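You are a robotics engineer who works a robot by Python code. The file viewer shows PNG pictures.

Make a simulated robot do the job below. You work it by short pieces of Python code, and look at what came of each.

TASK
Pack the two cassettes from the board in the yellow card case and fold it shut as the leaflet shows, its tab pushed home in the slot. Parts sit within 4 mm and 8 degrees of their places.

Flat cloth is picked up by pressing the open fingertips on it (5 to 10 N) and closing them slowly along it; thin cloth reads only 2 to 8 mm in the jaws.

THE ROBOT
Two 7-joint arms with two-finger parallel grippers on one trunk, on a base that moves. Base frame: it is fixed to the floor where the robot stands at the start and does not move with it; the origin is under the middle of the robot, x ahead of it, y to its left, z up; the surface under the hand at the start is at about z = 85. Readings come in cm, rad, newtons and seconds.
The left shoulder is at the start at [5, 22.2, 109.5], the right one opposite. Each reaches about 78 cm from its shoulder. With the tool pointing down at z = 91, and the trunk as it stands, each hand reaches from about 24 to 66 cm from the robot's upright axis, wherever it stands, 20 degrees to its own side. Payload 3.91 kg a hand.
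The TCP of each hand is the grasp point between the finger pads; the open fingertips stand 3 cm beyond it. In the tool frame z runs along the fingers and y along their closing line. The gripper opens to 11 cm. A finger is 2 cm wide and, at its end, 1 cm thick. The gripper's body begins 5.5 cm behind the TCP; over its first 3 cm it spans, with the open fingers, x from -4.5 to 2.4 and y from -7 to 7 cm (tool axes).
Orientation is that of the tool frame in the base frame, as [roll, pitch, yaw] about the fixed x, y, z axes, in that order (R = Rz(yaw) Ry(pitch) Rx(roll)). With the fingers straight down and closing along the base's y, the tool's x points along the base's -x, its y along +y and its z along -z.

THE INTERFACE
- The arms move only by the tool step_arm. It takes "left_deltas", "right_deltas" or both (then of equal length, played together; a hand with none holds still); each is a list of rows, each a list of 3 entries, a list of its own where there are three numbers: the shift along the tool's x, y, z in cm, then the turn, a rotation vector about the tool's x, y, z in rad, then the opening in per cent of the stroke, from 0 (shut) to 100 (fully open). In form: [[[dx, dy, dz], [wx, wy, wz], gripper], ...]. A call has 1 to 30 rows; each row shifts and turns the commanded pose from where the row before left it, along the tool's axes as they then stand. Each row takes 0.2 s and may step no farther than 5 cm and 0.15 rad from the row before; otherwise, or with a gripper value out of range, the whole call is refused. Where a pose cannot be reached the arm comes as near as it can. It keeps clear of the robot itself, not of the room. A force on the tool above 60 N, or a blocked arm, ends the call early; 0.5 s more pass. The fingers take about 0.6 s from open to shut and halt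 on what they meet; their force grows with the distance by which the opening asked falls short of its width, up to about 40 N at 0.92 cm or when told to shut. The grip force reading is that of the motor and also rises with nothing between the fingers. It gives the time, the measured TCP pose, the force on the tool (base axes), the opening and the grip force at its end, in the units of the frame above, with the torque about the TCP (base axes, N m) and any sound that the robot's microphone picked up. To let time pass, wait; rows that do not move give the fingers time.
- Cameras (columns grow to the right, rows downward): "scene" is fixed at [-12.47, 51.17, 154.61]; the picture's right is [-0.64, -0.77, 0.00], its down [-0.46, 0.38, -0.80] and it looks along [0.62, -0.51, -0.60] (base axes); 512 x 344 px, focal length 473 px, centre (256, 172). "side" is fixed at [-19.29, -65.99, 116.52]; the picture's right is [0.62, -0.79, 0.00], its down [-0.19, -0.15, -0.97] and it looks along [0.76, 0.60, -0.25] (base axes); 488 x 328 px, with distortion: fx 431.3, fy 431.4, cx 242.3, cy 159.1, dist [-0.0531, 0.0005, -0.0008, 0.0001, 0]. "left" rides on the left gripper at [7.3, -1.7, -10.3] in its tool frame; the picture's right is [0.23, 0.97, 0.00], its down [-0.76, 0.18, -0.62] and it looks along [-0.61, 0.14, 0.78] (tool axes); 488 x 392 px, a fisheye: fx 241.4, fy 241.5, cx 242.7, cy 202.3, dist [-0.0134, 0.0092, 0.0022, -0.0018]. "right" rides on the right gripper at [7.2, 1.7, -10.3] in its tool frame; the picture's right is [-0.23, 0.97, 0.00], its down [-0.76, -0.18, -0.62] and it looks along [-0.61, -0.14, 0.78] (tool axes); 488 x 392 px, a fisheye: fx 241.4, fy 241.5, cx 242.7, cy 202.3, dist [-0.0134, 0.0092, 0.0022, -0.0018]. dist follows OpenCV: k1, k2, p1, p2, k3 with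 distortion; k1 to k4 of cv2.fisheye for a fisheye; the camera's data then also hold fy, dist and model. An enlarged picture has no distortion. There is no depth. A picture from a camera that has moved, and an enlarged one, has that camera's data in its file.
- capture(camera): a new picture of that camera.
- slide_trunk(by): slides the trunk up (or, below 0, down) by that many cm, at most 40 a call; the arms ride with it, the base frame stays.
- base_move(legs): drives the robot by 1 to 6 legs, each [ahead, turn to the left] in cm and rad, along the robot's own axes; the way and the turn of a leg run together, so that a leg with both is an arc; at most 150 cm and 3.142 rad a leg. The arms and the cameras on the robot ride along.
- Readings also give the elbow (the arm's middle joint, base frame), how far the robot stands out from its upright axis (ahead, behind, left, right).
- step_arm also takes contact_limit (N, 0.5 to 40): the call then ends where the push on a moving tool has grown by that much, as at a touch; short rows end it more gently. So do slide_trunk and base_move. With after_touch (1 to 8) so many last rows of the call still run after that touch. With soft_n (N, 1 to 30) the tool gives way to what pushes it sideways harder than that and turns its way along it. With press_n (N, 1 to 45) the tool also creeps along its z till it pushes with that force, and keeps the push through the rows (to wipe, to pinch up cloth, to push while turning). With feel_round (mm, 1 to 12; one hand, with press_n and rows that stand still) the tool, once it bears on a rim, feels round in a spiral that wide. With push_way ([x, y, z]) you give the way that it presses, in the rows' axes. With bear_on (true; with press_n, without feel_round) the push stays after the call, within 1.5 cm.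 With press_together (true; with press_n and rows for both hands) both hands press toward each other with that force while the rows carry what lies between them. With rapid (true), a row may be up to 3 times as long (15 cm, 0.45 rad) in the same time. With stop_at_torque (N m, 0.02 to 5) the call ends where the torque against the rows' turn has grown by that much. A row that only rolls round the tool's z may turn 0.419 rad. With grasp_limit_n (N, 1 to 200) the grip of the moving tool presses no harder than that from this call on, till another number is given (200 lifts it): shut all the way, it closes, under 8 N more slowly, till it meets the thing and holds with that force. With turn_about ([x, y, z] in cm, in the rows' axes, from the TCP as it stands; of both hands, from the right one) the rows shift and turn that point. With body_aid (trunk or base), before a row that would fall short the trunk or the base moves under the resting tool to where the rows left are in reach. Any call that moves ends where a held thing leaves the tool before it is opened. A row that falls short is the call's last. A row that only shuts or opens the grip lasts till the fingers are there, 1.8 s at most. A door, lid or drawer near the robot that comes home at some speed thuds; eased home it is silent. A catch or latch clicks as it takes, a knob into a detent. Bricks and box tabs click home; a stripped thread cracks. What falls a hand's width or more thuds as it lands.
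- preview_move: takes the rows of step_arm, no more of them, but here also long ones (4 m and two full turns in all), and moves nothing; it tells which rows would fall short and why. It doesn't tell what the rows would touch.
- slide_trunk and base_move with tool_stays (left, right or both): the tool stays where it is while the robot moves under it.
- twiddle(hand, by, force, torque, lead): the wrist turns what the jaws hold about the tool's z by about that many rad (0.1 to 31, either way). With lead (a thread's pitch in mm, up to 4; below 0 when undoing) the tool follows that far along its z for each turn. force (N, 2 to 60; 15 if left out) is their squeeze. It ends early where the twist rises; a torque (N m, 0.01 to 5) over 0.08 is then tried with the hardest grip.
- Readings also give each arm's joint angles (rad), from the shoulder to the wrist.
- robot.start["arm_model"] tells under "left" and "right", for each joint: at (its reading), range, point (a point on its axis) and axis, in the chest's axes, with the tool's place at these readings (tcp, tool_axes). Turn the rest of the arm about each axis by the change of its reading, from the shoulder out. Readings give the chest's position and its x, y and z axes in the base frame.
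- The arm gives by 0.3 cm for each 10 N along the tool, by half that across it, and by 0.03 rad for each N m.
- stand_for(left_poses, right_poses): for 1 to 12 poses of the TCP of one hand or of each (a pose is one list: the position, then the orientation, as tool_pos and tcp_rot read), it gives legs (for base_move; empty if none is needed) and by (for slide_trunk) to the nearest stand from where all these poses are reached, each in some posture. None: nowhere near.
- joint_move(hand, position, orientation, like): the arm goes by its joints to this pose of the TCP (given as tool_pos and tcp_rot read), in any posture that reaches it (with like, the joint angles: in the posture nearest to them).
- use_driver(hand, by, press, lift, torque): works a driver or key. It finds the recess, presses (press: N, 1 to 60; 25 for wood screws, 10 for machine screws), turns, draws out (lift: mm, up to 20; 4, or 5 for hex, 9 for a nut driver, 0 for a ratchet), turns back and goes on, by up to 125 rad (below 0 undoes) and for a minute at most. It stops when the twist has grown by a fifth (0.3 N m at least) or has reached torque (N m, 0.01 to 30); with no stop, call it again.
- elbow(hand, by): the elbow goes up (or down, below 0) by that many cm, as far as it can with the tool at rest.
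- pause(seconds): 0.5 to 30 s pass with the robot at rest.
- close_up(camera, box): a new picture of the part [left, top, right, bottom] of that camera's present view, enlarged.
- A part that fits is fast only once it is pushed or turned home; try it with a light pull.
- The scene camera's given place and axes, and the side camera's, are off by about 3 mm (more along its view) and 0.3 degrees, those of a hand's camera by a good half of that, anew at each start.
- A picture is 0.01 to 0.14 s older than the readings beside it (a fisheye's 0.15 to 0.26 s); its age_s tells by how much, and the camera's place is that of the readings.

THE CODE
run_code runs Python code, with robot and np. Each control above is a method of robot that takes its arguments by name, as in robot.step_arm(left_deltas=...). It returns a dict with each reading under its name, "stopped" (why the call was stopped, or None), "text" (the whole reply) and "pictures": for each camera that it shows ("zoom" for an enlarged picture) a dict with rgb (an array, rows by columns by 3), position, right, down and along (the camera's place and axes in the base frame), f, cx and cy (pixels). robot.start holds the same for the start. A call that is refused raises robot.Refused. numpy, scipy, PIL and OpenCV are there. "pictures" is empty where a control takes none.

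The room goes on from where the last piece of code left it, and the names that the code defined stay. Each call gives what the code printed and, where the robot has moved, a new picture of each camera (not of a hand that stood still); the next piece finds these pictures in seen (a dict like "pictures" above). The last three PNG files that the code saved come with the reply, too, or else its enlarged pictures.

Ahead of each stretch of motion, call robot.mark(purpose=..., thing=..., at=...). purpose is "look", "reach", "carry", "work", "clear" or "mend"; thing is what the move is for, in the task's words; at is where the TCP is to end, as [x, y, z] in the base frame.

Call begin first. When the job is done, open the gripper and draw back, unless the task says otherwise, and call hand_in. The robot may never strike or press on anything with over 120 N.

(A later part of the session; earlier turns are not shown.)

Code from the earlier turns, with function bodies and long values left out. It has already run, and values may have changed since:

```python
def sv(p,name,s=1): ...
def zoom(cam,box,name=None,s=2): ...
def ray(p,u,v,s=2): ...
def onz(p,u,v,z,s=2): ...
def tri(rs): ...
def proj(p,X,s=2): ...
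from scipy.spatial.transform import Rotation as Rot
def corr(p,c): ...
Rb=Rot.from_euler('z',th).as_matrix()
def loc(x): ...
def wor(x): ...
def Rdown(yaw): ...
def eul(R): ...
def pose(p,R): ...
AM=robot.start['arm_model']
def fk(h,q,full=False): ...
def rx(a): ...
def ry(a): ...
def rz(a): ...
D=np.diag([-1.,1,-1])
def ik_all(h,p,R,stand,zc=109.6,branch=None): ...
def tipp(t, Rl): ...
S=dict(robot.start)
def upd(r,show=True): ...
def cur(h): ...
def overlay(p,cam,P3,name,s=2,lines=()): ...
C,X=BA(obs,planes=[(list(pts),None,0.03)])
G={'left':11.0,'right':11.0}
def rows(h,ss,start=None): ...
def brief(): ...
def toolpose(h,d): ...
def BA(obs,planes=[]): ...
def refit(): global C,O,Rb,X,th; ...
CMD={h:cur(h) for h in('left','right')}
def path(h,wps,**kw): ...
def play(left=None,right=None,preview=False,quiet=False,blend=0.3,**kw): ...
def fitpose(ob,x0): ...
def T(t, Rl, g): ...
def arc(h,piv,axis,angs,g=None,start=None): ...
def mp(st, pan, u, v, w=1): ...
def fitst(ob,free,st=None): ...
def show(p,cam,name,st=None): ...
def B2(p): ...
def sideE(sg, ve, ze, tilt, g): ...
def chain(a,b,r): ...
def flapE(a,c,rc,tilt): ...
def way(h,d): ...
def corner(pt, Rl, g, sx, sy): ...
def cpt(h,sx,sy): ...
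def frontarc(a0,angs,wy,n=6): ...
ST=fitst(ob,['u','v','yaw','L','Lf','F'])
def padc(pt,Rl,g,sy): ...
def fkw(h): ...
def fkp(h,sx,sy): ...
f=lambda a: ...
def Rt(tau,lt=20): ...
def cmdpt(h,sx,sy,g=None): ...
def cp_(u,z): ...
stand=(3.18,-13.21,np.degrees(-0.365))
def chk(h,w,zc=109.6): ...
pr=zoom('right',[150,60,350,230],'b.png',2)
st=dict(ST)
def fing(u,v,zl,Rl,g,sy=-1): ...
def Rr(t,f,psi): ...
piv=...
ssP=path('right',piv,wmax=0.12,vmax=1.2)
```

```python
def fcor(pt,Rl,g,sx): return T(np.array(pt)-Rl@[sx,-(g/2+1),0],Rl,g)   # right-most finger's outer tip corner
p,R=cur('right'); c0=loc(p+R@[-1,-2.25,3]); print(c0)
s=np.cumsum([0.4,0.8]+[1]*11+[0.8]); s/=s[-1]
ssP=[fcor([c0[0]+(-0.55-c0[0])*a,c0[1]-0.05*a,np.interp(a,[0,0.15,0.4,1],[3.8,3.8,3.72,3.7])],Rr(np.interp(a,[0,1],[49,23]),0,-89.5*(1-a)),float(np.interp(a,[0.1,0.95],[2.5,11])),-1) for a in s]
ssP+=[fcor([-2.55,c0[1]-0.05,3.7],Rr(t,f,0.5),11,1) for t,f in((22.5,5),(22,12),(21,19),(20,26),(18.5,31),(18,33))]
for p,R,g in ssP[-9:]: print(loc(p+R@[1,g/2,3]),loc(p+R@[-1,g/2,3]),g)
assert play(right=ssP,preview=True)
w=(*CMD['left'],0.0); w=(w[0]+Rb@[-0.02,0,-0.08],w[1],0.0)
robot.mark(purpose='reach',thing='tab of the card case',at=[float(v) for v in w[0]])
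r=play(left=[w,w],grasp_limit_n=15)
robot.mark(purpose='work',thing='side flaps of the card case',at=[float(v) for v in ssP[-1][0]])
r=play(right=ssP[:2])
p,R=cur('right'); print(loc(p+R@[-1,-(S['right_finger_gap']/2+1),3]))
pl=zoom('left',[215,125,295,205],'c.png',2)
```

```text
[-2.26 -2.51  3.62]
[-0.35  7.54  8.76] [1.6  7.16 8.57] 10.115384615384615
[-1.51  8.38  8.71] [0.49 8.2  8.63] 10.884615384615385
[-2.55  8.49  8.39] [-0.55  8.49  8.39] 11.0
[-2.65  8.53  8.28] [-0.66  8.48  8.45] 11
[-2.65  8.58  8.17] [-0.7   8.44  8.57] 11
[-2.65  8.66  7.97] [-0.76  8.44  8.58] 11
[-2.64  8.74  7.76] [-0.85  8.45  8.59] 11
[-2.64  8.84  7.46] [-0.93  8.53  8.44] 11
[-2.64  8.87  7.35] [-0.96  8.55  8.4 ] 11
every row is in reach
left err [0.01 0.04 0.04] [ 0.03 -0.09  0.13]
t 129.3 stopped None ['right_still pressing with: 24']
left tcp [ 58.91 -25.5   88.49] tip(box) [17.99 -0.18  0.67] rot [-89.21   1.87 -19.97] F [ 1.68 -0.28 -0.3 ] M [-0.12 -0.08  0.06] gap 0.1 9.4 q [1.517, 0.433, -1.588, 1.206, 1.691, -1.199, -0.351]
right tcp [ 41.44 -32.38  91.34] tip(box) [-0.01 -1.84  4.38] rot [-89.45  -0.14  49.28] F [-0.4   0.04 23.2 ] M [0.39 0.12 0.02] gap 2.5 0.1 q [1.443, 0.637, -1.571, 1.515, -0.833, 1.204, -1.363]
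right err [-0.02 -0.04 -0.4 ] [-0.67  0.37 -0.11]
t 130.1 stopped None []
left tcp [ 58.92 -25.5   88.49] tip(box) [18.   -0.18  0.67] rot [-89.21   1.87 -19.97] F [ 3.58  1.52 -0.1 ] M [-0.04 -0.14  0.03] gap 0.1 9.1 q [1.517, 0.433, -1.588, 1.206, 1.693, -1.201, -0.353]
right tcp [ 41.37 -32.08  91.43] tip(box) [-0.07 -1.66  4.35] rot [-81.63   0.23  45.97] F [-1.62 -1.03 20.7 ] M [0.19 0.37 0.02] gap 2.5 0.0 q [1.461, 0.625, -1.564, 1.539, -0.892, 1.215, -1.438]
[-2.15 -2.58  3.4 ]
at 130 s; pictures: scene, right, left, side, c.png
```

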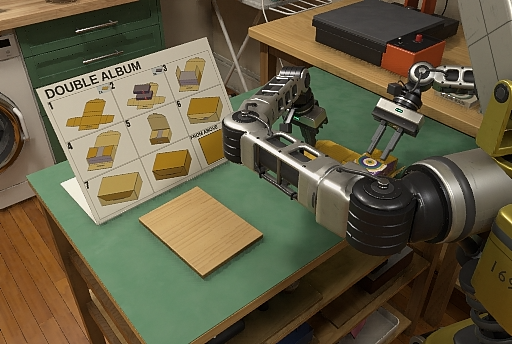

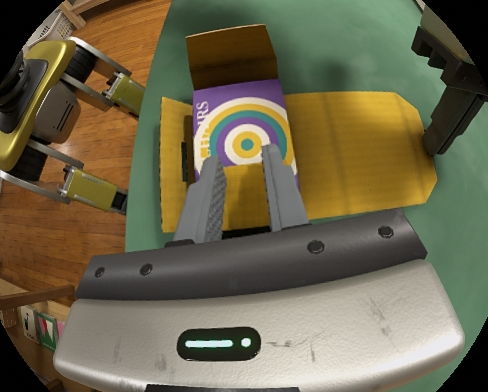

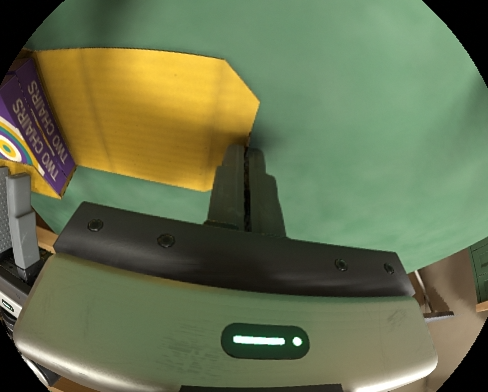

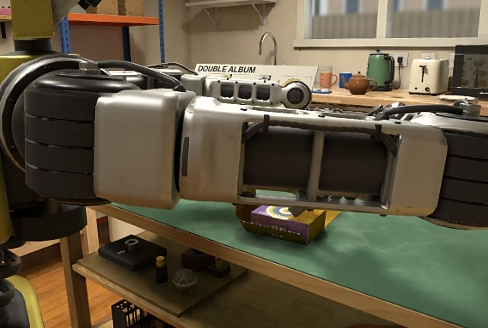

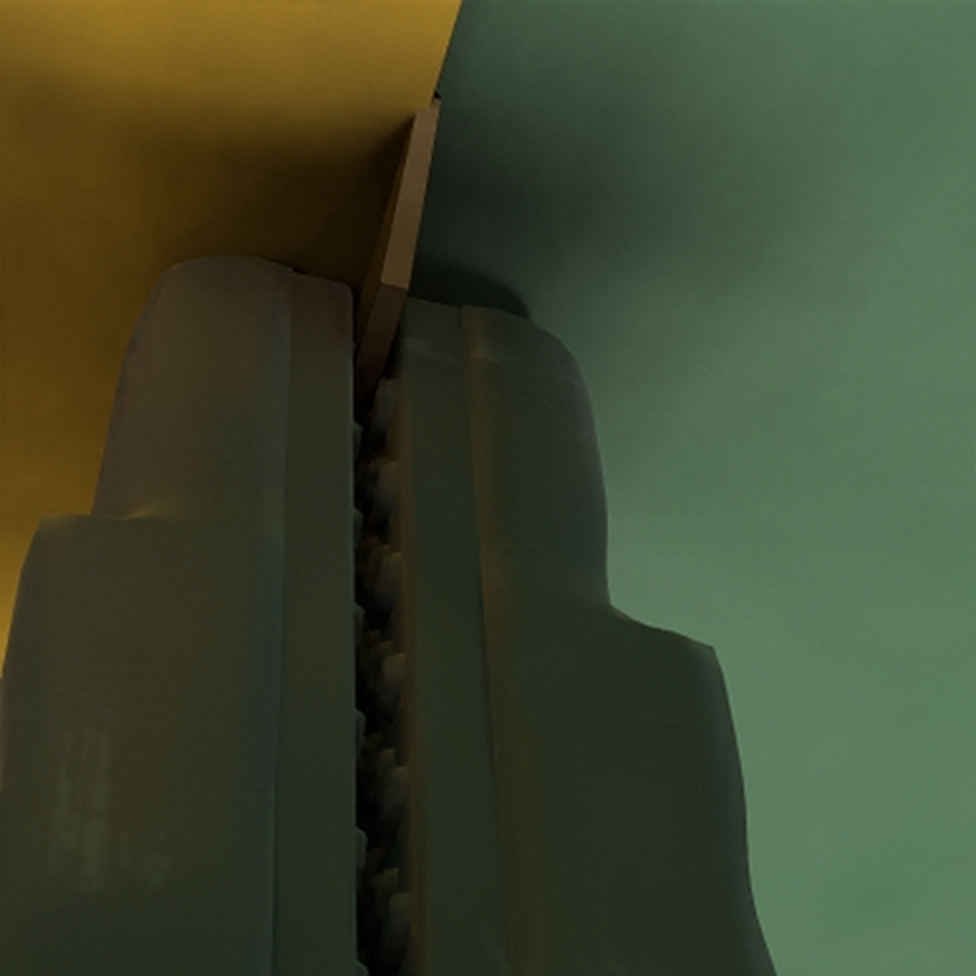

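```python
def unload(h):
    p,R=cur(h); F=R.T@np.array(S.get(h+'_force')); M=np.array(S[h+'_moment'])
    CMD[h]=(p-R@(F*[0.015,0.015,0.03]),Rot.from_rotvec(-0.03*M).as_matrix()@R)
unload('right')
ssP=[(p+[0,0,-0.17 if i<5 else -0.12],R,g) for i,(p,R,g) in enumerate(ssP)]
r=play(right=ssP[2:5],blend=1)
def rcor(sx):
    p,R=cur('right'); return loc(p+R@[sx,-(S['right_finger_gap']/2+1),3])
print(rcor(-1))
pr=zoom('right',[150,60,350,230],'b.png',2)
```

```text
right err [-0.26 -0.35 -0.1 ] [-0.37  1.19  0.43]
t 131.1 stopped None []
left tcp [ 58.96 -25.51  88.49] tip(box) [18.04 -0.19  0.67] rot [-89.1    1.88 -19.97] F [3.53 0.12 0.  ] M [ 0.   -0.06  0.09] gap 0.1 8.4 q [1.517, 0.433, -1.587, 1.204, 1.693, -1.201, -0.353]
right tcp [ 41.8  -31.12  92.39] tip(box) [ 0.41 -0.96  5.1 ] rot [-61.05   1.21  40.37] F [-7.06 -1.15  7.5 ] M [-0.06  0.42  0.06] gap 4.77 2.1 q [1.485, 0.571, -1.532, 1.55, -0.993, 1.264, -1.681]
[-2.07 -2.91  3.52]
at 131 s; pictures: scene, right, side, b.png
```

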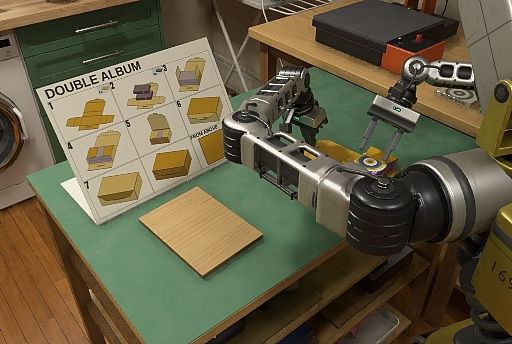

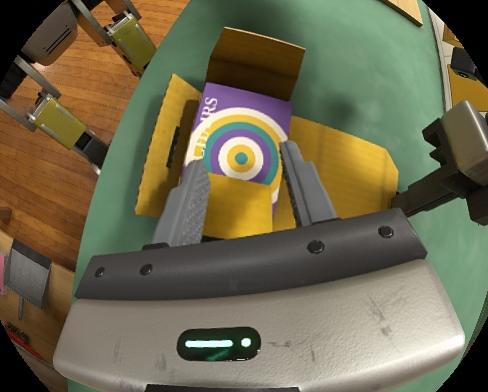

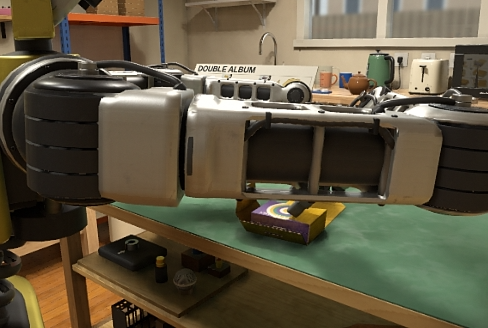

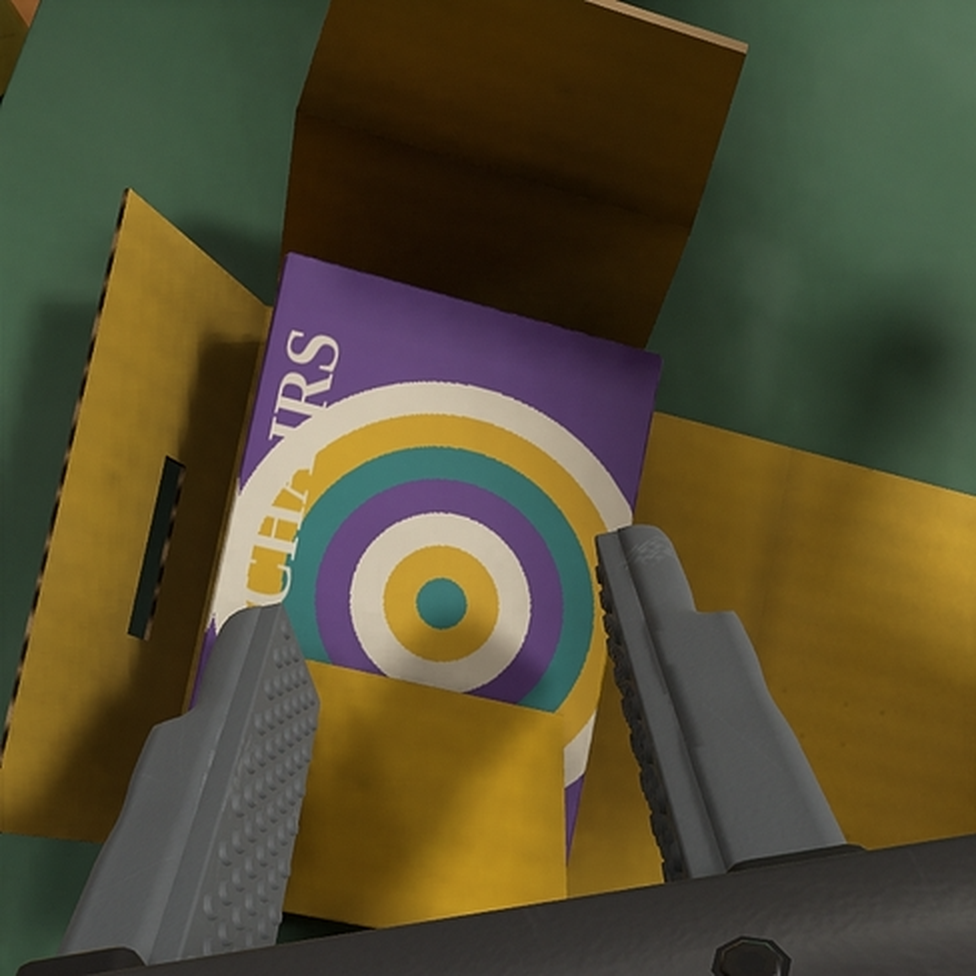

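```python
qr=corr(pr,C['right'])
ob=[(qr,('F',-7.69,5.69,1),(130,187)),(qr,('F',-3.9,5.69,1),(268,307)),(qr,('Lf',2.92,13.51,1),(746,52)),(qr,('L',3.8,9.4,1),(692,230)),(qr,('L',-3.8,9.4,1),(298,106)),(qr,('Rf',2.92,-13.51,-1),(564,714)),(qr,('F',-5.73,1.74,1),(167,456)),(qr,('F',-5.73,-1.74,1),(127,635))]
st=fitst(ob,['u','v','yaw','F','L','Lf','R','Rf'])
print(loc(onz(qr,564,714,85+3.5)),loc(onz(qr,320,660,85+3.5)),mp(st,'Lf',-2.92,13.51,-1))
print([loc(onz(qr,*a,85+3.3)) for a in((289,253),(662,355),(568,860),(192,700))])
```

```text
{'u': -0.2, 'v': 0.08, 'yaw': 1.67, 'F': 50.04, 'L': 50.31, 'Lf': 39.28, 'R': 87.14, 'Rf': 90.01} res [ 0.  1.  5.  3. -2. -0. -3. -1. -0.  3.  0.  0. -0. -2.  1. -3.]
[ 2.88 -1.6   3.5 ] [-1.55 -1.74  3.5 ] [-3.36  8.18  6.91]
[array([-3.72,  5.13,  3.3 ]), array([3.25, 5.41, 3.3 ]), array([ 3.59, -4.13,  3.3 ]), array([-3.49, -2.91,  3.3 ])]
at 131 s; pictures: none, as the robot has not moved
```

```python
ST.update({k:st[k] for k in('u','v','yaw','F','L','Lf','R','Rf')})
unload('right')
b=np.cumsum([0.5]+[1]*8+[0.8]); b/=b[-1]
ssP=[fcor([np.interp(a,[0.05,1],[-2.05,-0.7]),np.interp(a,[0,1],[-2.88,-2.8]),3.85],Rr(np.interp(a,[0,1],[40.4,23]),0,-61+62.5*a),float(np.interp(a,[0,0.92],[4.9,11])),-1) for a in b]
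ssP+=[fcor([-2.7,-2.85,3.82],rz(1.5)@Rr(t,f,0),11,1) for t,f in((22.5,5),(22,12),(21,19),(20,26),(18.5,31),(17,33))]
assert play(right=ssP,preview=True)
r=play(right=ssP+ssP[-1:],blend=0.6)
print(rcor(1),cpt('right',1,1))
pr=zoom('right',[120,60,380,260],'b.png',2); show(pr,'right','b.png')
pl=zoom('left',[0,0,140,220],'c.png',2)
```

```text
every row is in reach
right err [ 0.12 -0.   -0.12] [-0.3  -0.11 -0.04]
t 134.5 stopped None []
left tcp [ 58.97 -25.57  88.35] tip(box) [18.03 -0.25  0.53] rot [-89.1    2.11 -19.92] F [ 1.13 -0.73  2.6 ] M [-0.06 -0.    0.07] gap 0.1 9.0 q [1.52, 0.433, -1.585, 1.208, 1.696, -1.204, -0.351]
right tcp [ 37.26 -26.23  93.53] tip(box) [-1.9   3.21  6.12] rot [  1.68 -32.64  17.6 ] F [ 0.58 -0.26  0.7 ] M [-0.03 -0.03  0.01] gap 10.98 0.1 q [1.611, 0.623, -1.627, 2.276, -2.042, 1.073, -1.763]
[-2.58 -2.87  3.74] [-2.87  8.6   7.18]
at 135 s; pictures: scene, right, side, b.png, c.png
```

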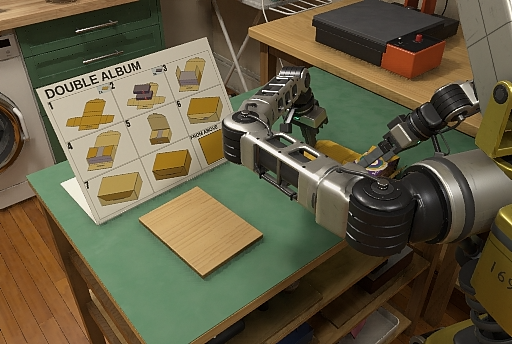

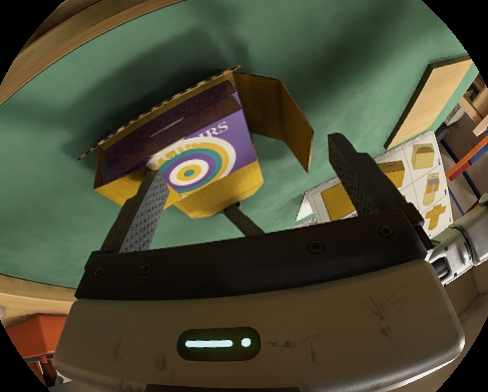

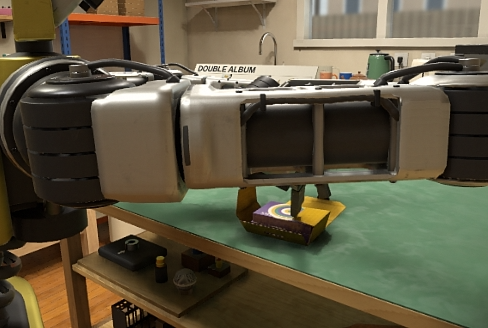

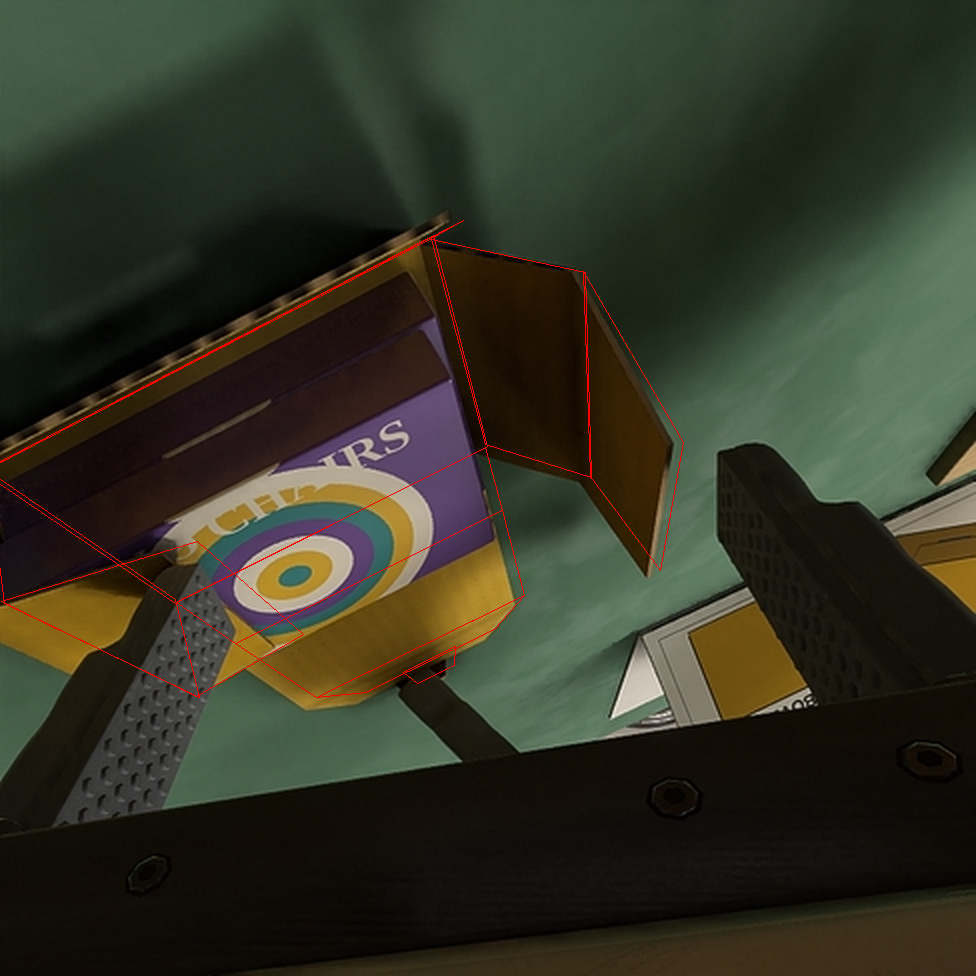

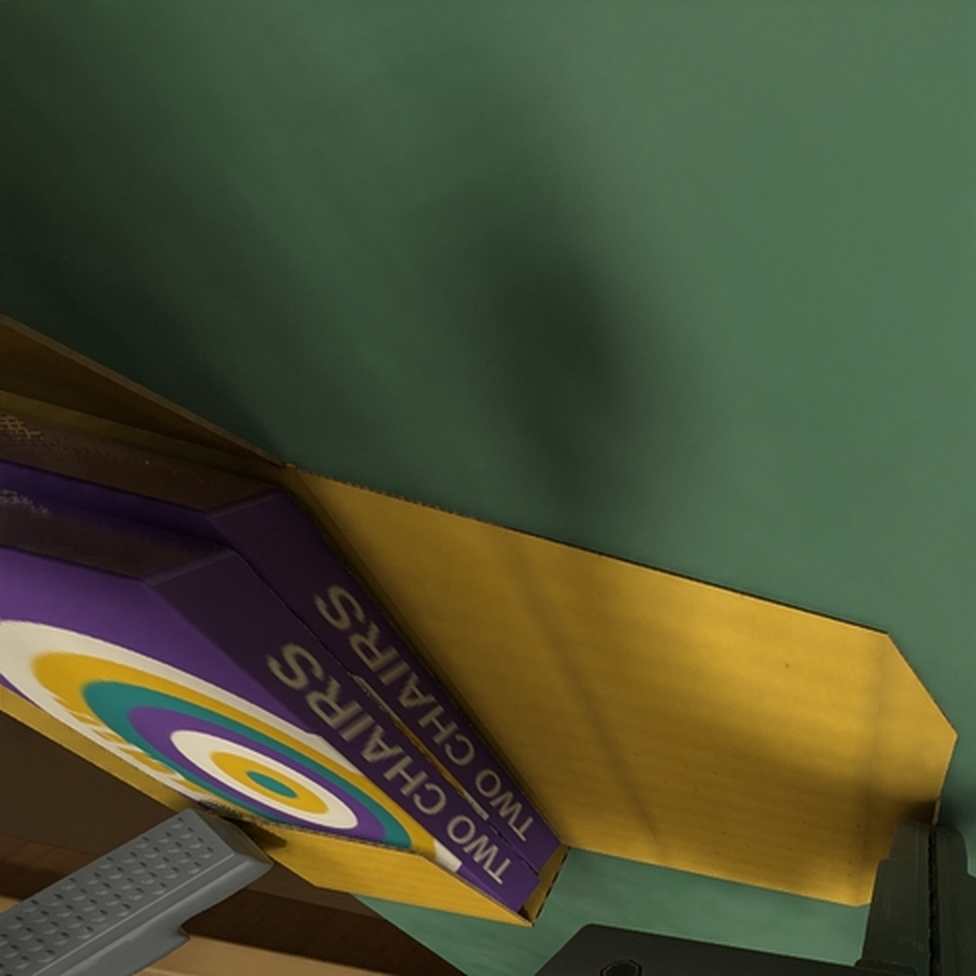

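```python
pa=zoom('right',[70,110,200,230],'a.png',2)
pb=zoom('right',[200,50,350,200],'b.png',2)
pc=zoom('side',[225,175,355,262],'c.png',2)
```

```text
at 135 s; pictures: a.png, b.png, c.png
```

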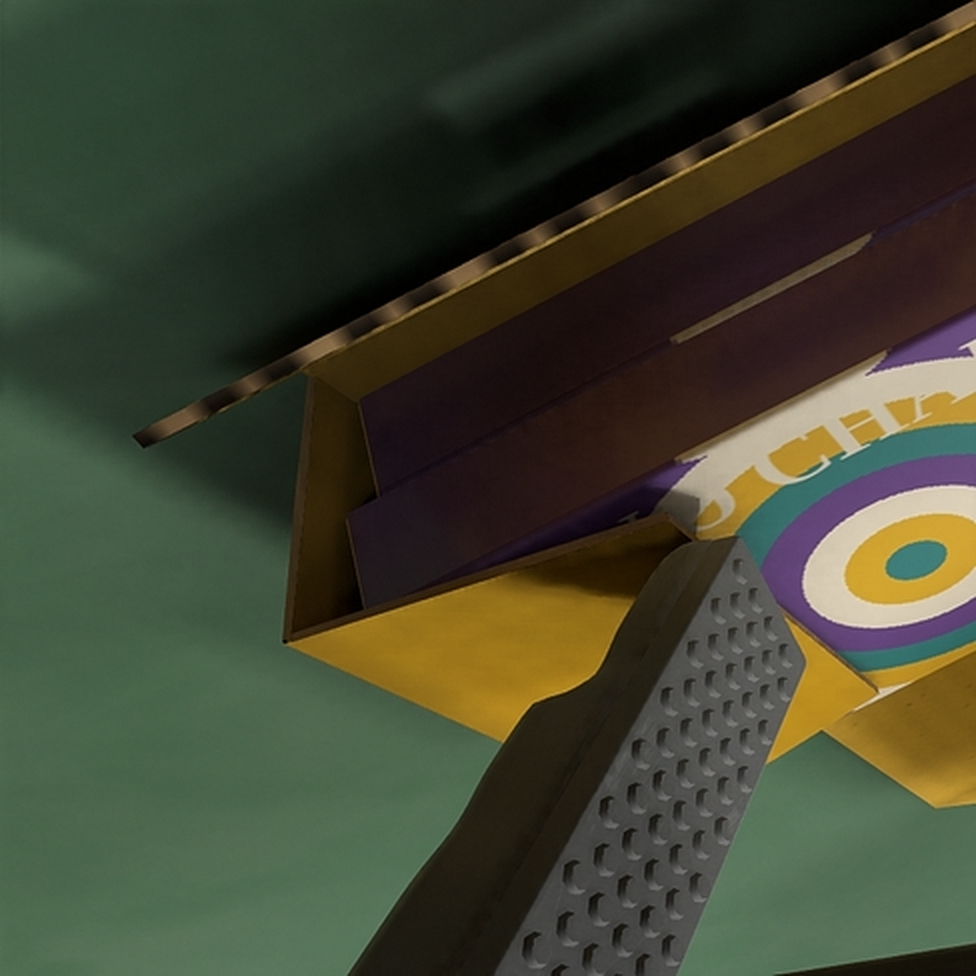

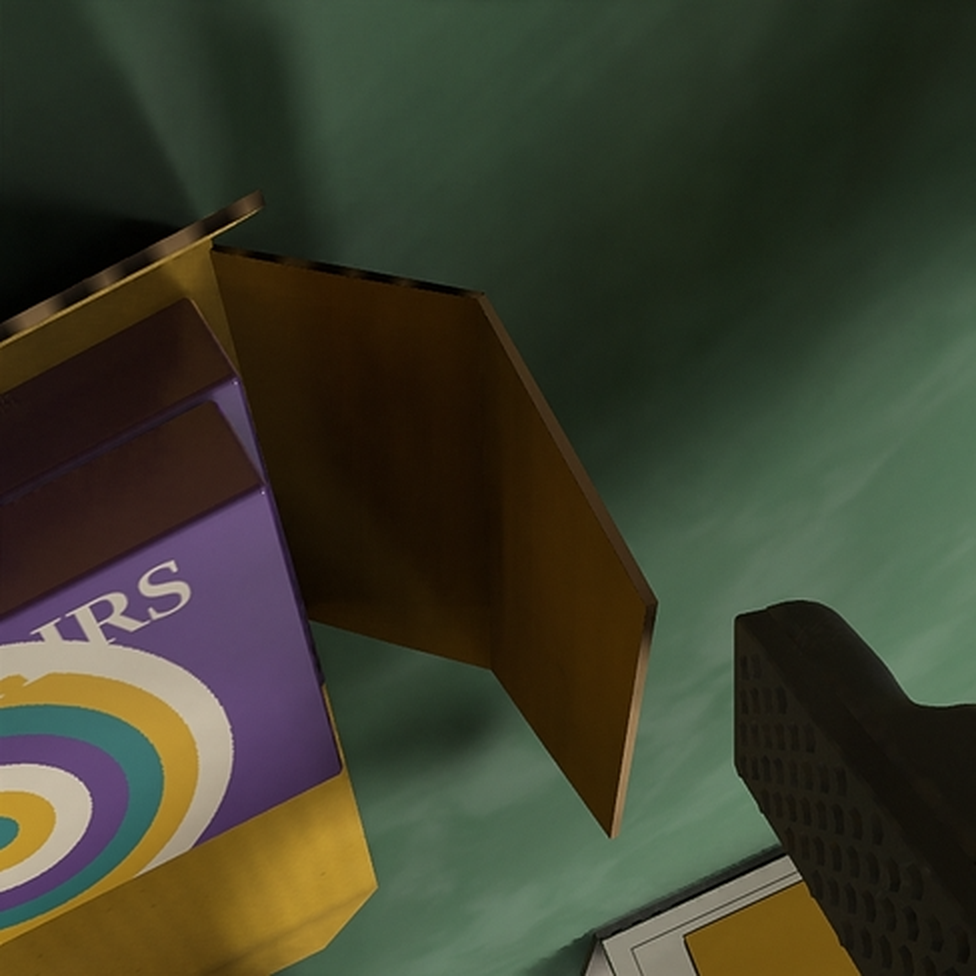

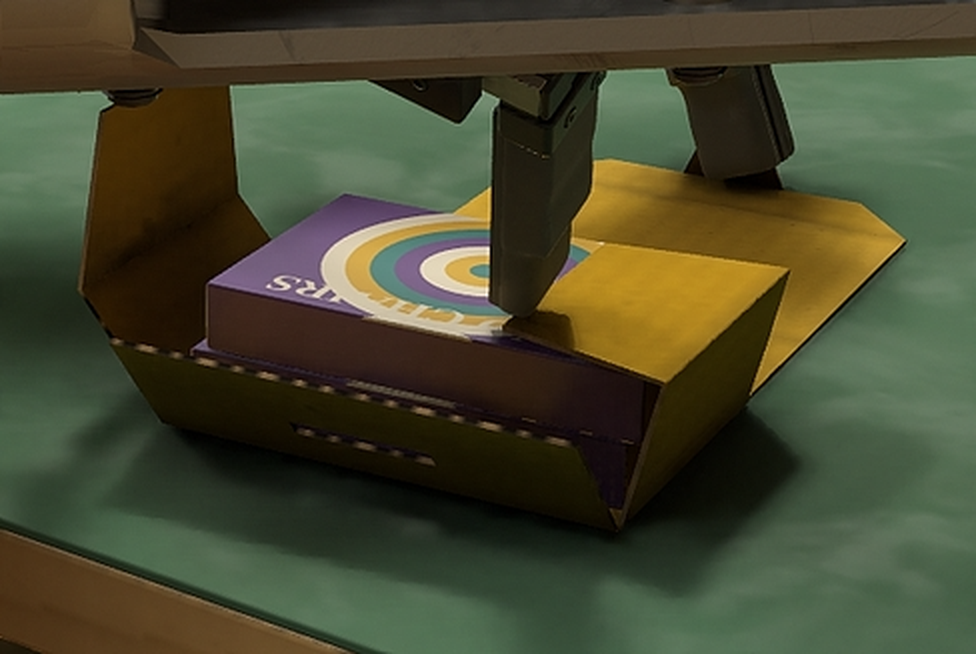

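```python
qa,qb=corr(pa,C['right']),corr(pb,C['right']); qc=corr(pc,C['side'])
ob=[(qa,('R',-3.8,-9.4,0),(286,641)),(qa,('Rf',-2.92,-13.51,-1),(668,521)),(qa,('Rf',2.92,-13.51,-1),(879,692)),(qa,('F',-7.69,-5.69,1),(143,448)),(qa,('F',-7.69,-5.69,-1),(133,436)),(qa,('lid',16.02,-5.69,1),(938,807)),
(qb,('F',-7.69,5.69,1),(263,207)),(qb,('F',-7.69,5.69,-1),(259,190)),(qb,('L',-3.8,9.4,0),(480,293)),(qb,('Lf',-2.92,13.51,-1),(658,602)),(qb,('Lf',2.92,13.51,-1),(618,835)),(qb,('L',3.8,9.4,1),(492,670)),(qb,('lid',16.02,5.69,1),(377,888))]
st=fitst(ob,['u','v','yaw','z','F','L','Lf','R','Rf'])
print(mp(st,'Rf',-2.92,-13.51,-1),mp(st,'Lf',-2.92,13.51,-1),rcor(1),cpt('right',1,-1),proj(qa,wor(cpt('right',1,-1))),proj(qb,wor(cpt('right',1,1))))
obc=[(qc,('R',-3.8,-9.4,0),(663,385)),(qc,('R',3.8,-9.4,0),(789,269)),(qc,('R',-3.8,-5.75,0),(621,527)),(qc,('Rf',2.92,-13.51,-1),(603,241)),(qc,('L',-3.8,9.4,0),(82,290)),(qc,('lid',16.02,-5.69,1),(906,241)),(qc,('lip',18.2,-3.73,1),(862,202)),(qc,('F',-7.69,5.69,1),(112,337))]
st2=fitst(obc,['u','v','yaw','z','F','L','R','Rf'])
print(mp(st2,'Rf',-2.92,-13.51,-1))
def inbox(st,x): return (loc(x)-[st['u'],st['v'],0])@rz(st['yaw'])
print('top cas',[inbox(st,onz(q,*a,85+3.3+st['z'])) for q,a in((qb,(265,487)),(qb,(342,773)))],[inbox(st,onz(q,*a,85+1.68+st['z'])) for q,a in((qa,(346,514)),(qb,(214,400)))])
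print('bot cas',[inbox(st,onz(q,*a,85+1.68+st['z'])) for q,a in((qa,(377,497)),(qb,(238,376)))],[inbox(st,onz(q,*a,85+0.07+st['z'])) for q,a in((qa,(359,401)),(qb,(192,298)))])
```

```text
{'u': -0.34, 'v': -0.22, 'yaw': 1.03, 'z': 0.03, 'F': 49.77, 'L': 49.45, 'Lf': 41.92, 'R': 77.61, 'Rf': 100.76} res [  6.  -5.  -5.   3.  -3.  -2.  -3.  -0.  -6.  -2.  -1. -15.   1.   4.  -1.   4.   8.   6.   0.   3.   1.  -3.   5.  -2.   2. -10.]
[-3.22 -2.7   3.78] [-3.41  7.82  6.91] [-2.58 -2.87  3.74] [-2.6  -1.91  4.02] [[755.16 534.93]] [[726.92 621.11]]
{'u': -0.55, 'v': -0.18, 'yaw': 0.88, 'z': -0.02, 'F': 50.67, 'L': 51.38, 'R': 77.12, 'Rf': 100.82} res [-0. -2. -3.  1.  1.  1.  4.  0. -1. -2.  0. -0. -1.  2. -0. -0.]
[-3.43 -2.69  3.76]
top cas [array([-3.28,  4.9 ,  3.33]), array([3.87, 4.86, 3.33])] [array([-3.16, -6.11,  1.71]), array([-3.22,  4.89,  1.71])]
bot cas [array([-3.18, -5.65,  1.71]), array([-3.39,  5.26,  1.71])] [array([-3.12, -5.68,  0.1 ]), array([-3.3 ,  5.27,  0.1 ])]
at 135 s; pictures: none, as the robot has not moved
```

```python
ST.update(st); ST['z']=0
def lp(v,z,t,f,g=11,u=-2.8): return corner([u,v,z],rz(1.0)@Rr(t,f,0),g,1,1)
W=[lp(8.4,6.5,9,34),lp(8.0,6.05,0,36),lp(6.9,6.3,-3,38),lp(5.77,6.33,-5.5,40),lp(3.83,5.75,-9.5,42),lp(2.68,4.73,-14,43),lp(2.3,4.05,-17,43)]
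ss=path('right',W,vmax=1.0,wmax=0.11,rnd=0.3); print(len(ss))
assert play(right=ss,preview=True)
robot.mark(purpose='work',thing='left side flap of the card case',at=[float(v) for v in W[-1][0]])
r=play(right=ss+ss[-1:],blend=0.5)
print(cpt('right',1,1),cpt('right',1,-1))
pr=zoom('right',[100,50,400,260],'b.png',2); show(pr,'right','a.png',dict(ST,L=90,Lf=90,R=50,Rf=49))
pc=zoom('side',[225,175,355,262],'c.png',2)
```

```text
10
every row is in reach
right err [0.01 0.   0.06] [-0.08 -0.    0.14]
t 137.1 stopped None []
left tcp [ 58.96 -25.58  88.35] tip(box) [18.02 -0.26  0.53] rot [-89.1    2.11 -19.92] F [-0.05 -0.5   2.5 ] M [-0.02 -0.01  0.06] gap 0.1 8.9 q [1.52, 0.433, -1.587, 1.208, 1.696, -1.206, -0.351]
right tcp [ 37.24 -30.84  93.47] tip(box) [-1.97 -2.74  6.37] rot [  1.5  -43.32 -16.05] F [ 0.75 -0.48  1.1 ] M [ 0.02 -0.01  0.01] gap 10.98 0.1 q [1.758, 0.473, -1.847, 2.381, -2.382, 1.491, -1.721]
[-2.8   2.29  4.11] [-2.59 -8.2   7.33]
at 137 s; pictures: scene, right, side, b.png, a.png, c.png
```

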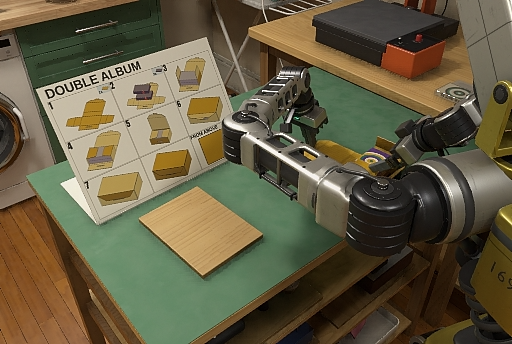

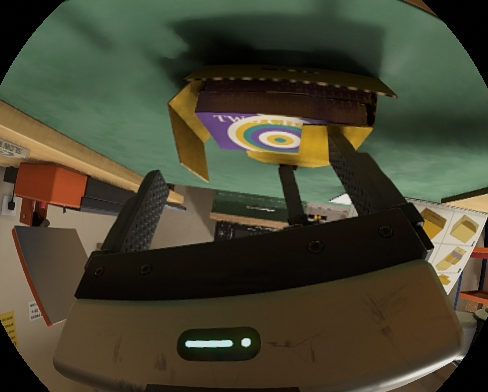

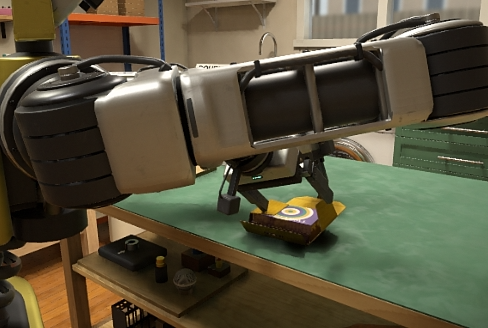

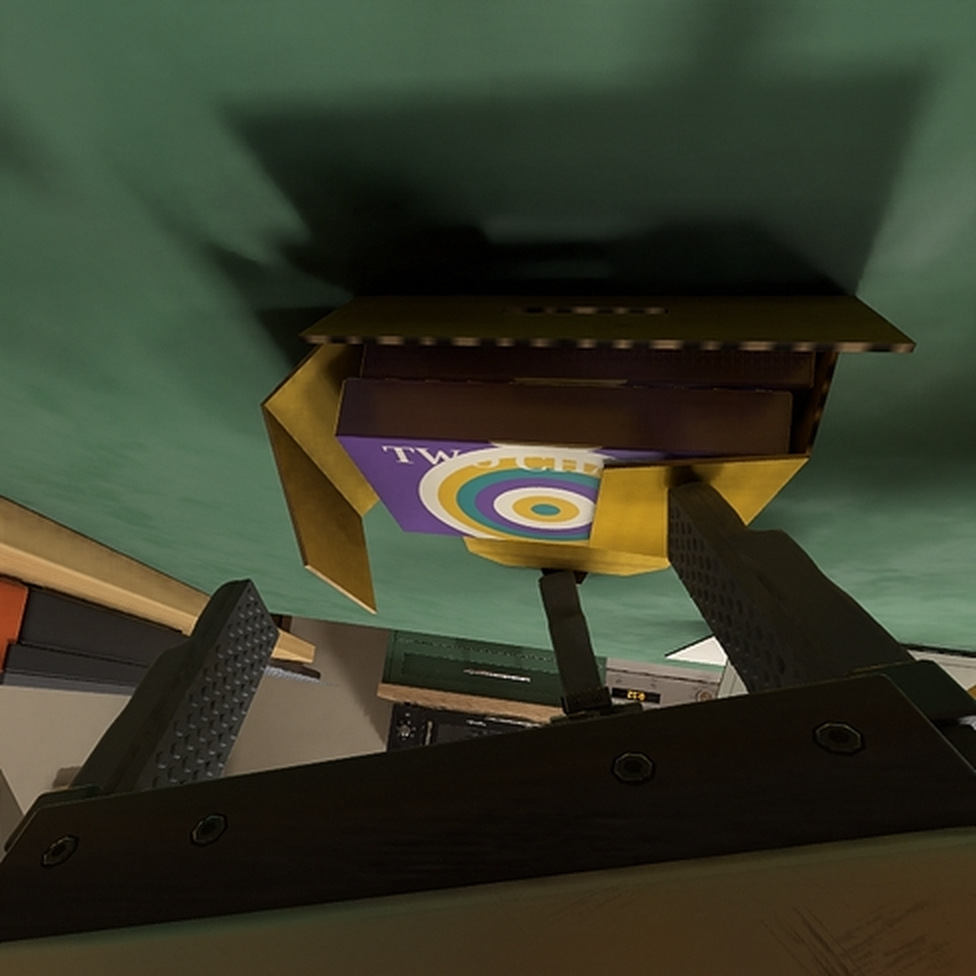

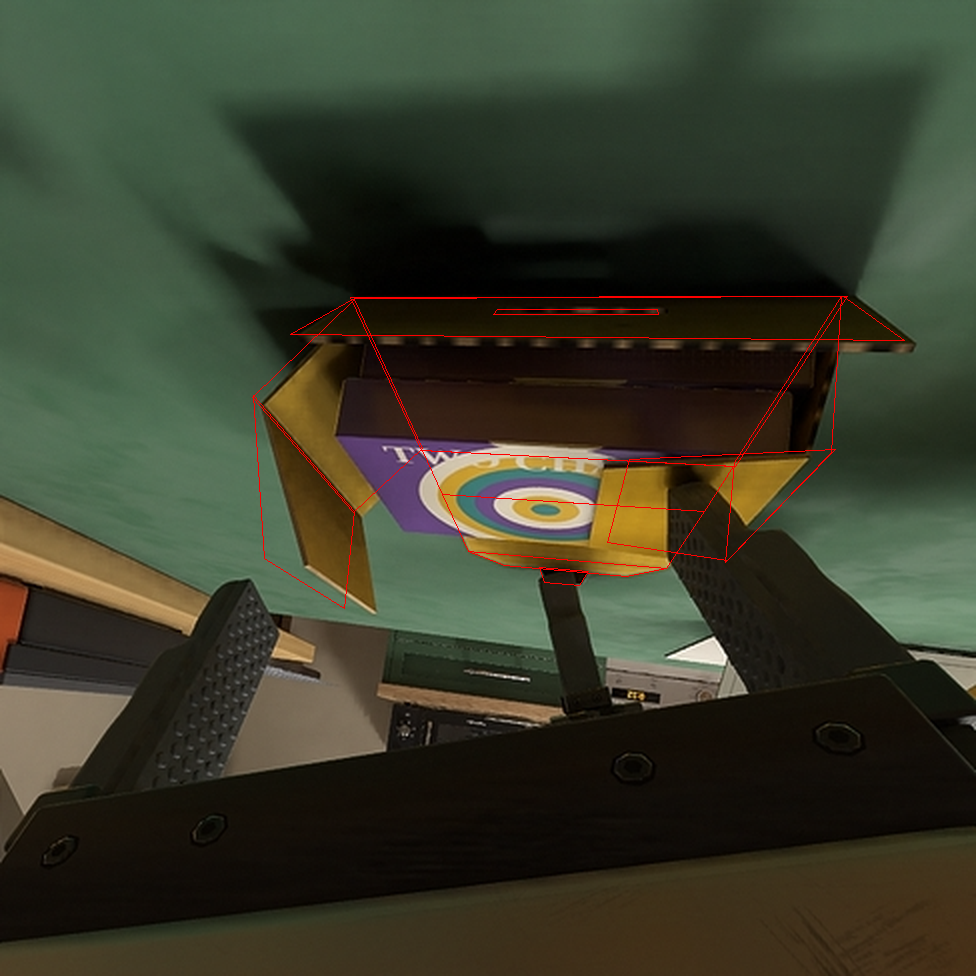

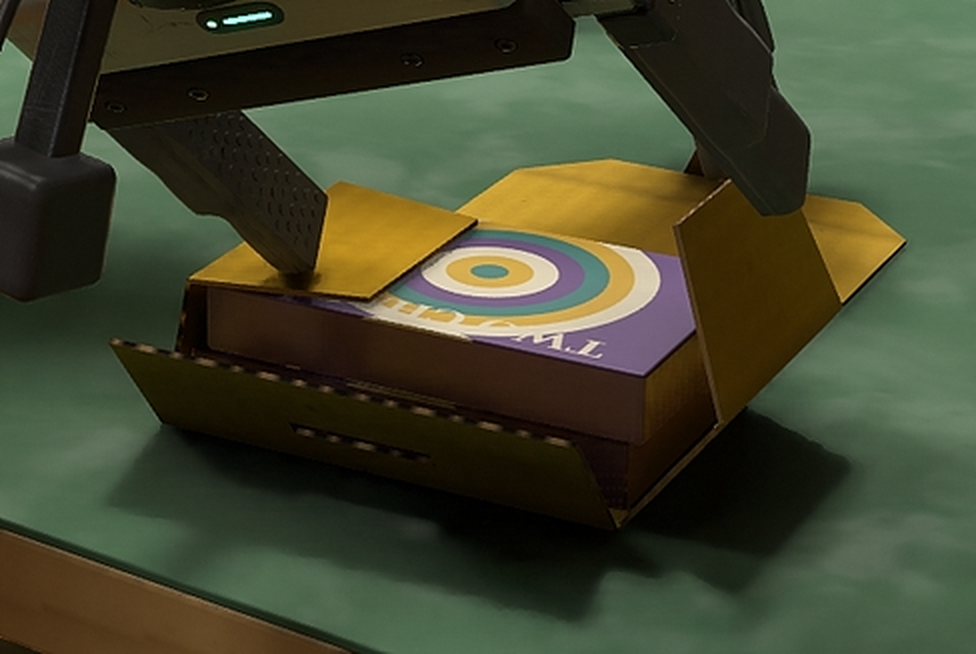

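```python
def two(vl,zl,vr,zr,f,u=-2.8):
    z=zl
    for _ in range(4):
        t=np.arctan2(z-zr,vl-vr); z=zl+0.65*abs(np.sin(t))
    return lp(vl,z,np.degrees(t),f,float(min(11,np.hypot(vl-vr,z-zr))),u)
K=np.array([[2.29,3.92,-8.2,7.33],[2.6,3.85,-7.9,6.0],[2.7,3.85,-7.3,5.5],[2.75,3.85,-5.9,5.64],[2.8,3.85,-4.28,5.25],[2.8,3.82,-3.22,4.44],[2.8,3.75,-2.97,3.75]])
tt=[0,2.5,4,7,10,12.5,15]
ss=[two(*[np.interp(i,tt,K[:,j]) for j in range(4)],np.interp(i,[0,15],[43,44])) for i in range(1,16)]
ss+=ss[-1:]
gs=[11]+[a[2] for a in ss[:-1]]; ss=[(p,R,g) for (p,R,_),g in zip(ss,gs)]; print(np.round(gs,2))
assert play(right=ss,preview=True)
robot.mark(purpose='work',thing='right side flap of the card case',at=[float(v) for v in ss[-1][0]])
r=play(right=ss+ss[-1:],blend=0.5)
print(cpt('right',1,1),cpt('right',1,-1))
pr=zoom('right',[100,50,400,260],'b.png',2)
pc=zoom('side',[225,175,355,262],'c.png',2)
```

```text
[11.   10.85 10.74 10.5  10.12  9.68  9.24  8.81  8.27  7.73  7.2   6.73  6.27  5.99  5.87  5.77]
every row is in reach
right err [-0.06 -0.05 -0.04] [-0.    0.17 -0.06]
t 141.0 stopped None []
left tcp [ 58.96 -25.58  88.35] tip(box) [18.02 -0.26  0.53] rot [-89.1    2.11 -19.92] F [0.71 0.02 3.2 ] M [-0.06 -0.05  0.07] gap 0.1 9.5 q [1.52, 0.431, -1.587, 1.206, 1.696, -1.206, -0.351]
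right tcp [ 36.88 -28.89  91.56] tip(box) [-2.1  -0.12  4.4 ] rot [  1.3  -43.82   0.92] F [0.52 0.15 3.5 ] M [ 0.   -0.05 -0.03] gap 5.7 0.1 q [1.632, 0.574, -1.801, 2.395, -2.461, 1.286, -1.616]
[-2.87  2.71  3.7 ] [-2.77 -2.99  3.7 ]
at 141 s; pictures: scene, right, side, b.png, c.png
```

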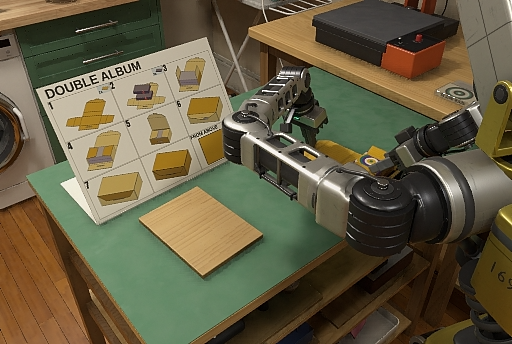

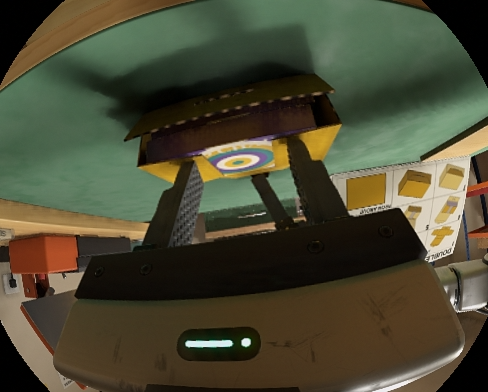

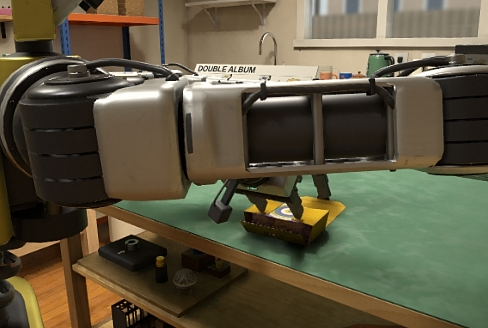

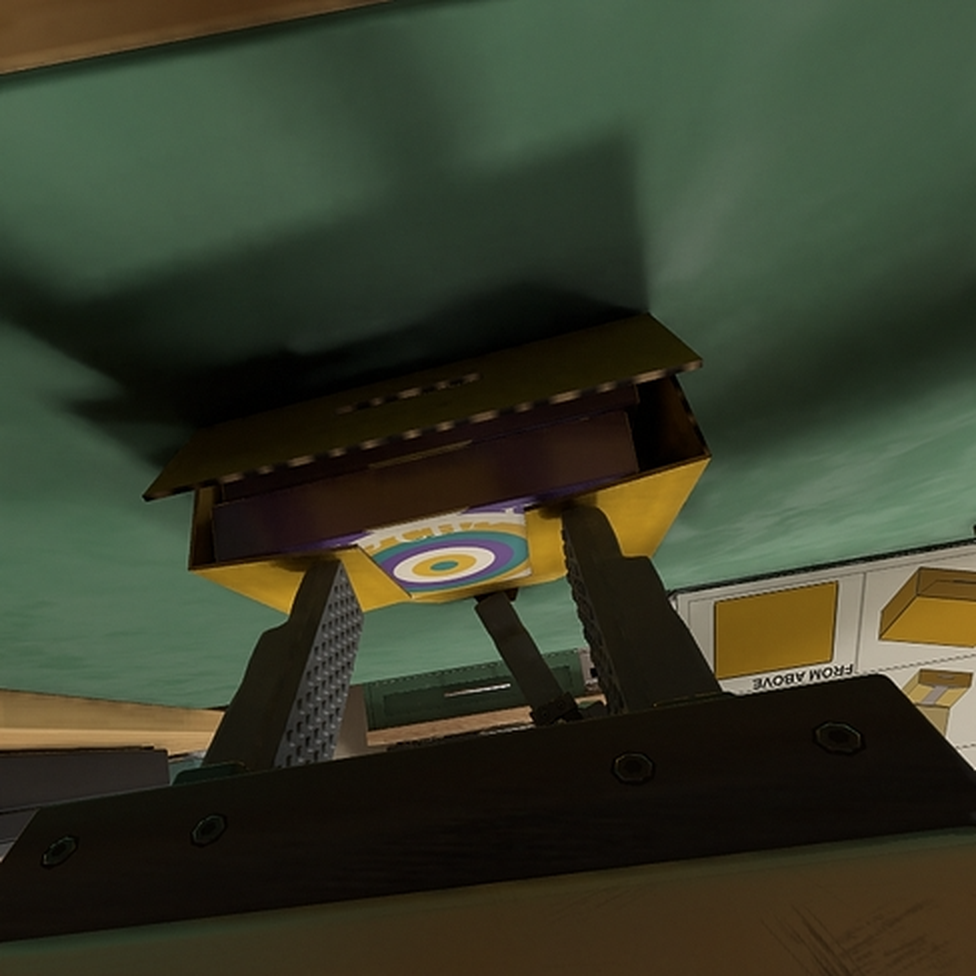

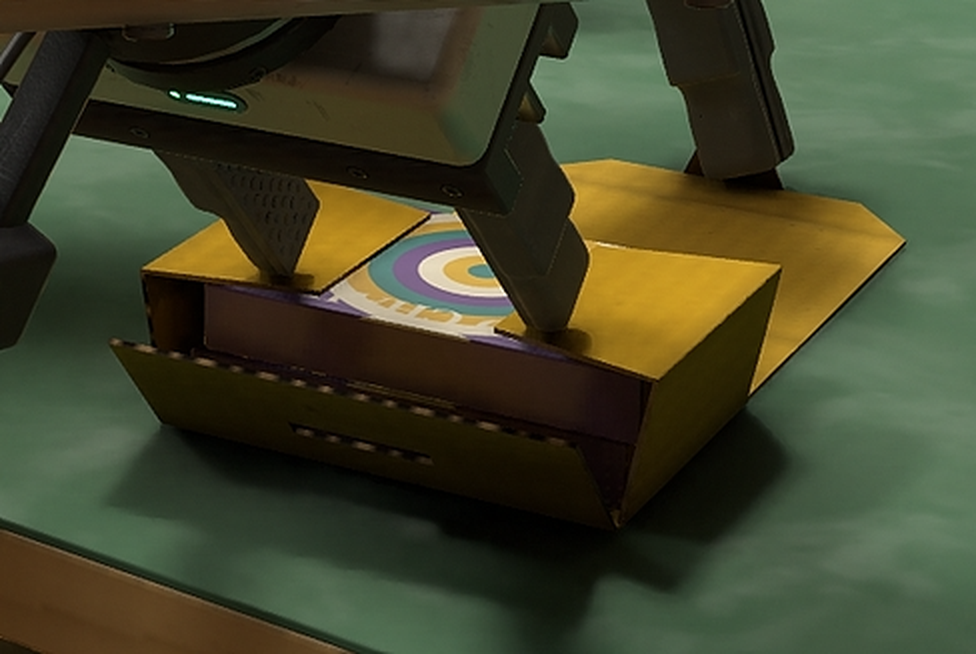

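```python
q=corr(pr,C['right'])
ob=[(q,('R',-3.8,-9.4,0),(190,569)),(q,('L',-3.8,9.4,0),(709,457)),(q,('Rf',-2.92,-13.51,-1),(360,547)),(q,('Lf',-2.92,13.51,-1),(525,511)),(q,('F',-7.69,-5.69,-1),(142,496)),(q,('F',-7.69,5.69,-1),(702,359)),(q,('F',-3.9,5.69,-1),(650,313))]
st=fitst(ob,['u','v','yaw','z','L','Lf','R','Rf'],dict(ST,L=85,Lf=95))
ss=[two(2.71-0.7*a,3.72+0.04*min(1,2*a),-2.99+0.85*a,3.7-0.2*min(1,3*a),44,-2.85) for a in(0.2,0.4,0.6,0.8,1)]
ss+=ss[-1:]
gs=[G['right']]+[a[2] for a in ss[:-1]]; ss=[(p,R,g) for (p,R,_),g in zip(ss,gs)]; print(np.round(gs,2))
robot.mark(purpose='work',thing='side walls of the card case',at=[float(v) for v in ss[-1][0]])
r=play(right=ss+ss[-1:],blend=0)
print(cpt('right',1,1),cpt('right',1,-1))
pr=zoom('right',[115,60,355,210],'b.png',2)
pc=zoom('side',[225,175,355,262],'c.png',2)
pl=zoom('left',[0,30,110,210],'a.png',2)
```

```text
{'u': -0.39, 'v': -0.13, 'yaw': 1.15, 'z': 0.03, 'L': 81.59, 'Lf': 100.0, 'R': 80.38, 'Rf': 100.97} res [ 3.  1. -1.  1. -3.  0.  1. -0. -1. -1.  1. -1. -2.  1.]
[5.77 5.39 5.09 4.78 4.47 4.16]
right err [-0.03  0.    0.19] [-0.57 -0.3  -0.05]
t 142.7 stopped None []
left tcp [ 58.95 -25.58  88.35] tip(box) [18.01 -0.26  0.53] rot [-89.15   2.08 -19.86] F [ 0.53 -0.66  1.4 ] M [-0.02 -0.02  0.07] gap 0.1 9.0 q [1.52, 0.433, -1.587, 1.206, 1.696, -1.204, -0.351]
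right tcp [ 36.87 -29.03  91.69] tip(box) [-2.11 -0.13  4.54] rot [  1.34 -44.16   4.58] F [-0.84 -1.22  7.9 ] M [-0.27 -0.06 -0.05] gap 4.13 0.2 q [1.614, 0.625, -1.787, 2.4, -2.463, 1.222, -1.616]
[-2.86  1.97  3.98] [-2.79 -2.15  3.72]
at 143 s; pictures: scene, right, side, b.png, c.png, a.png
```

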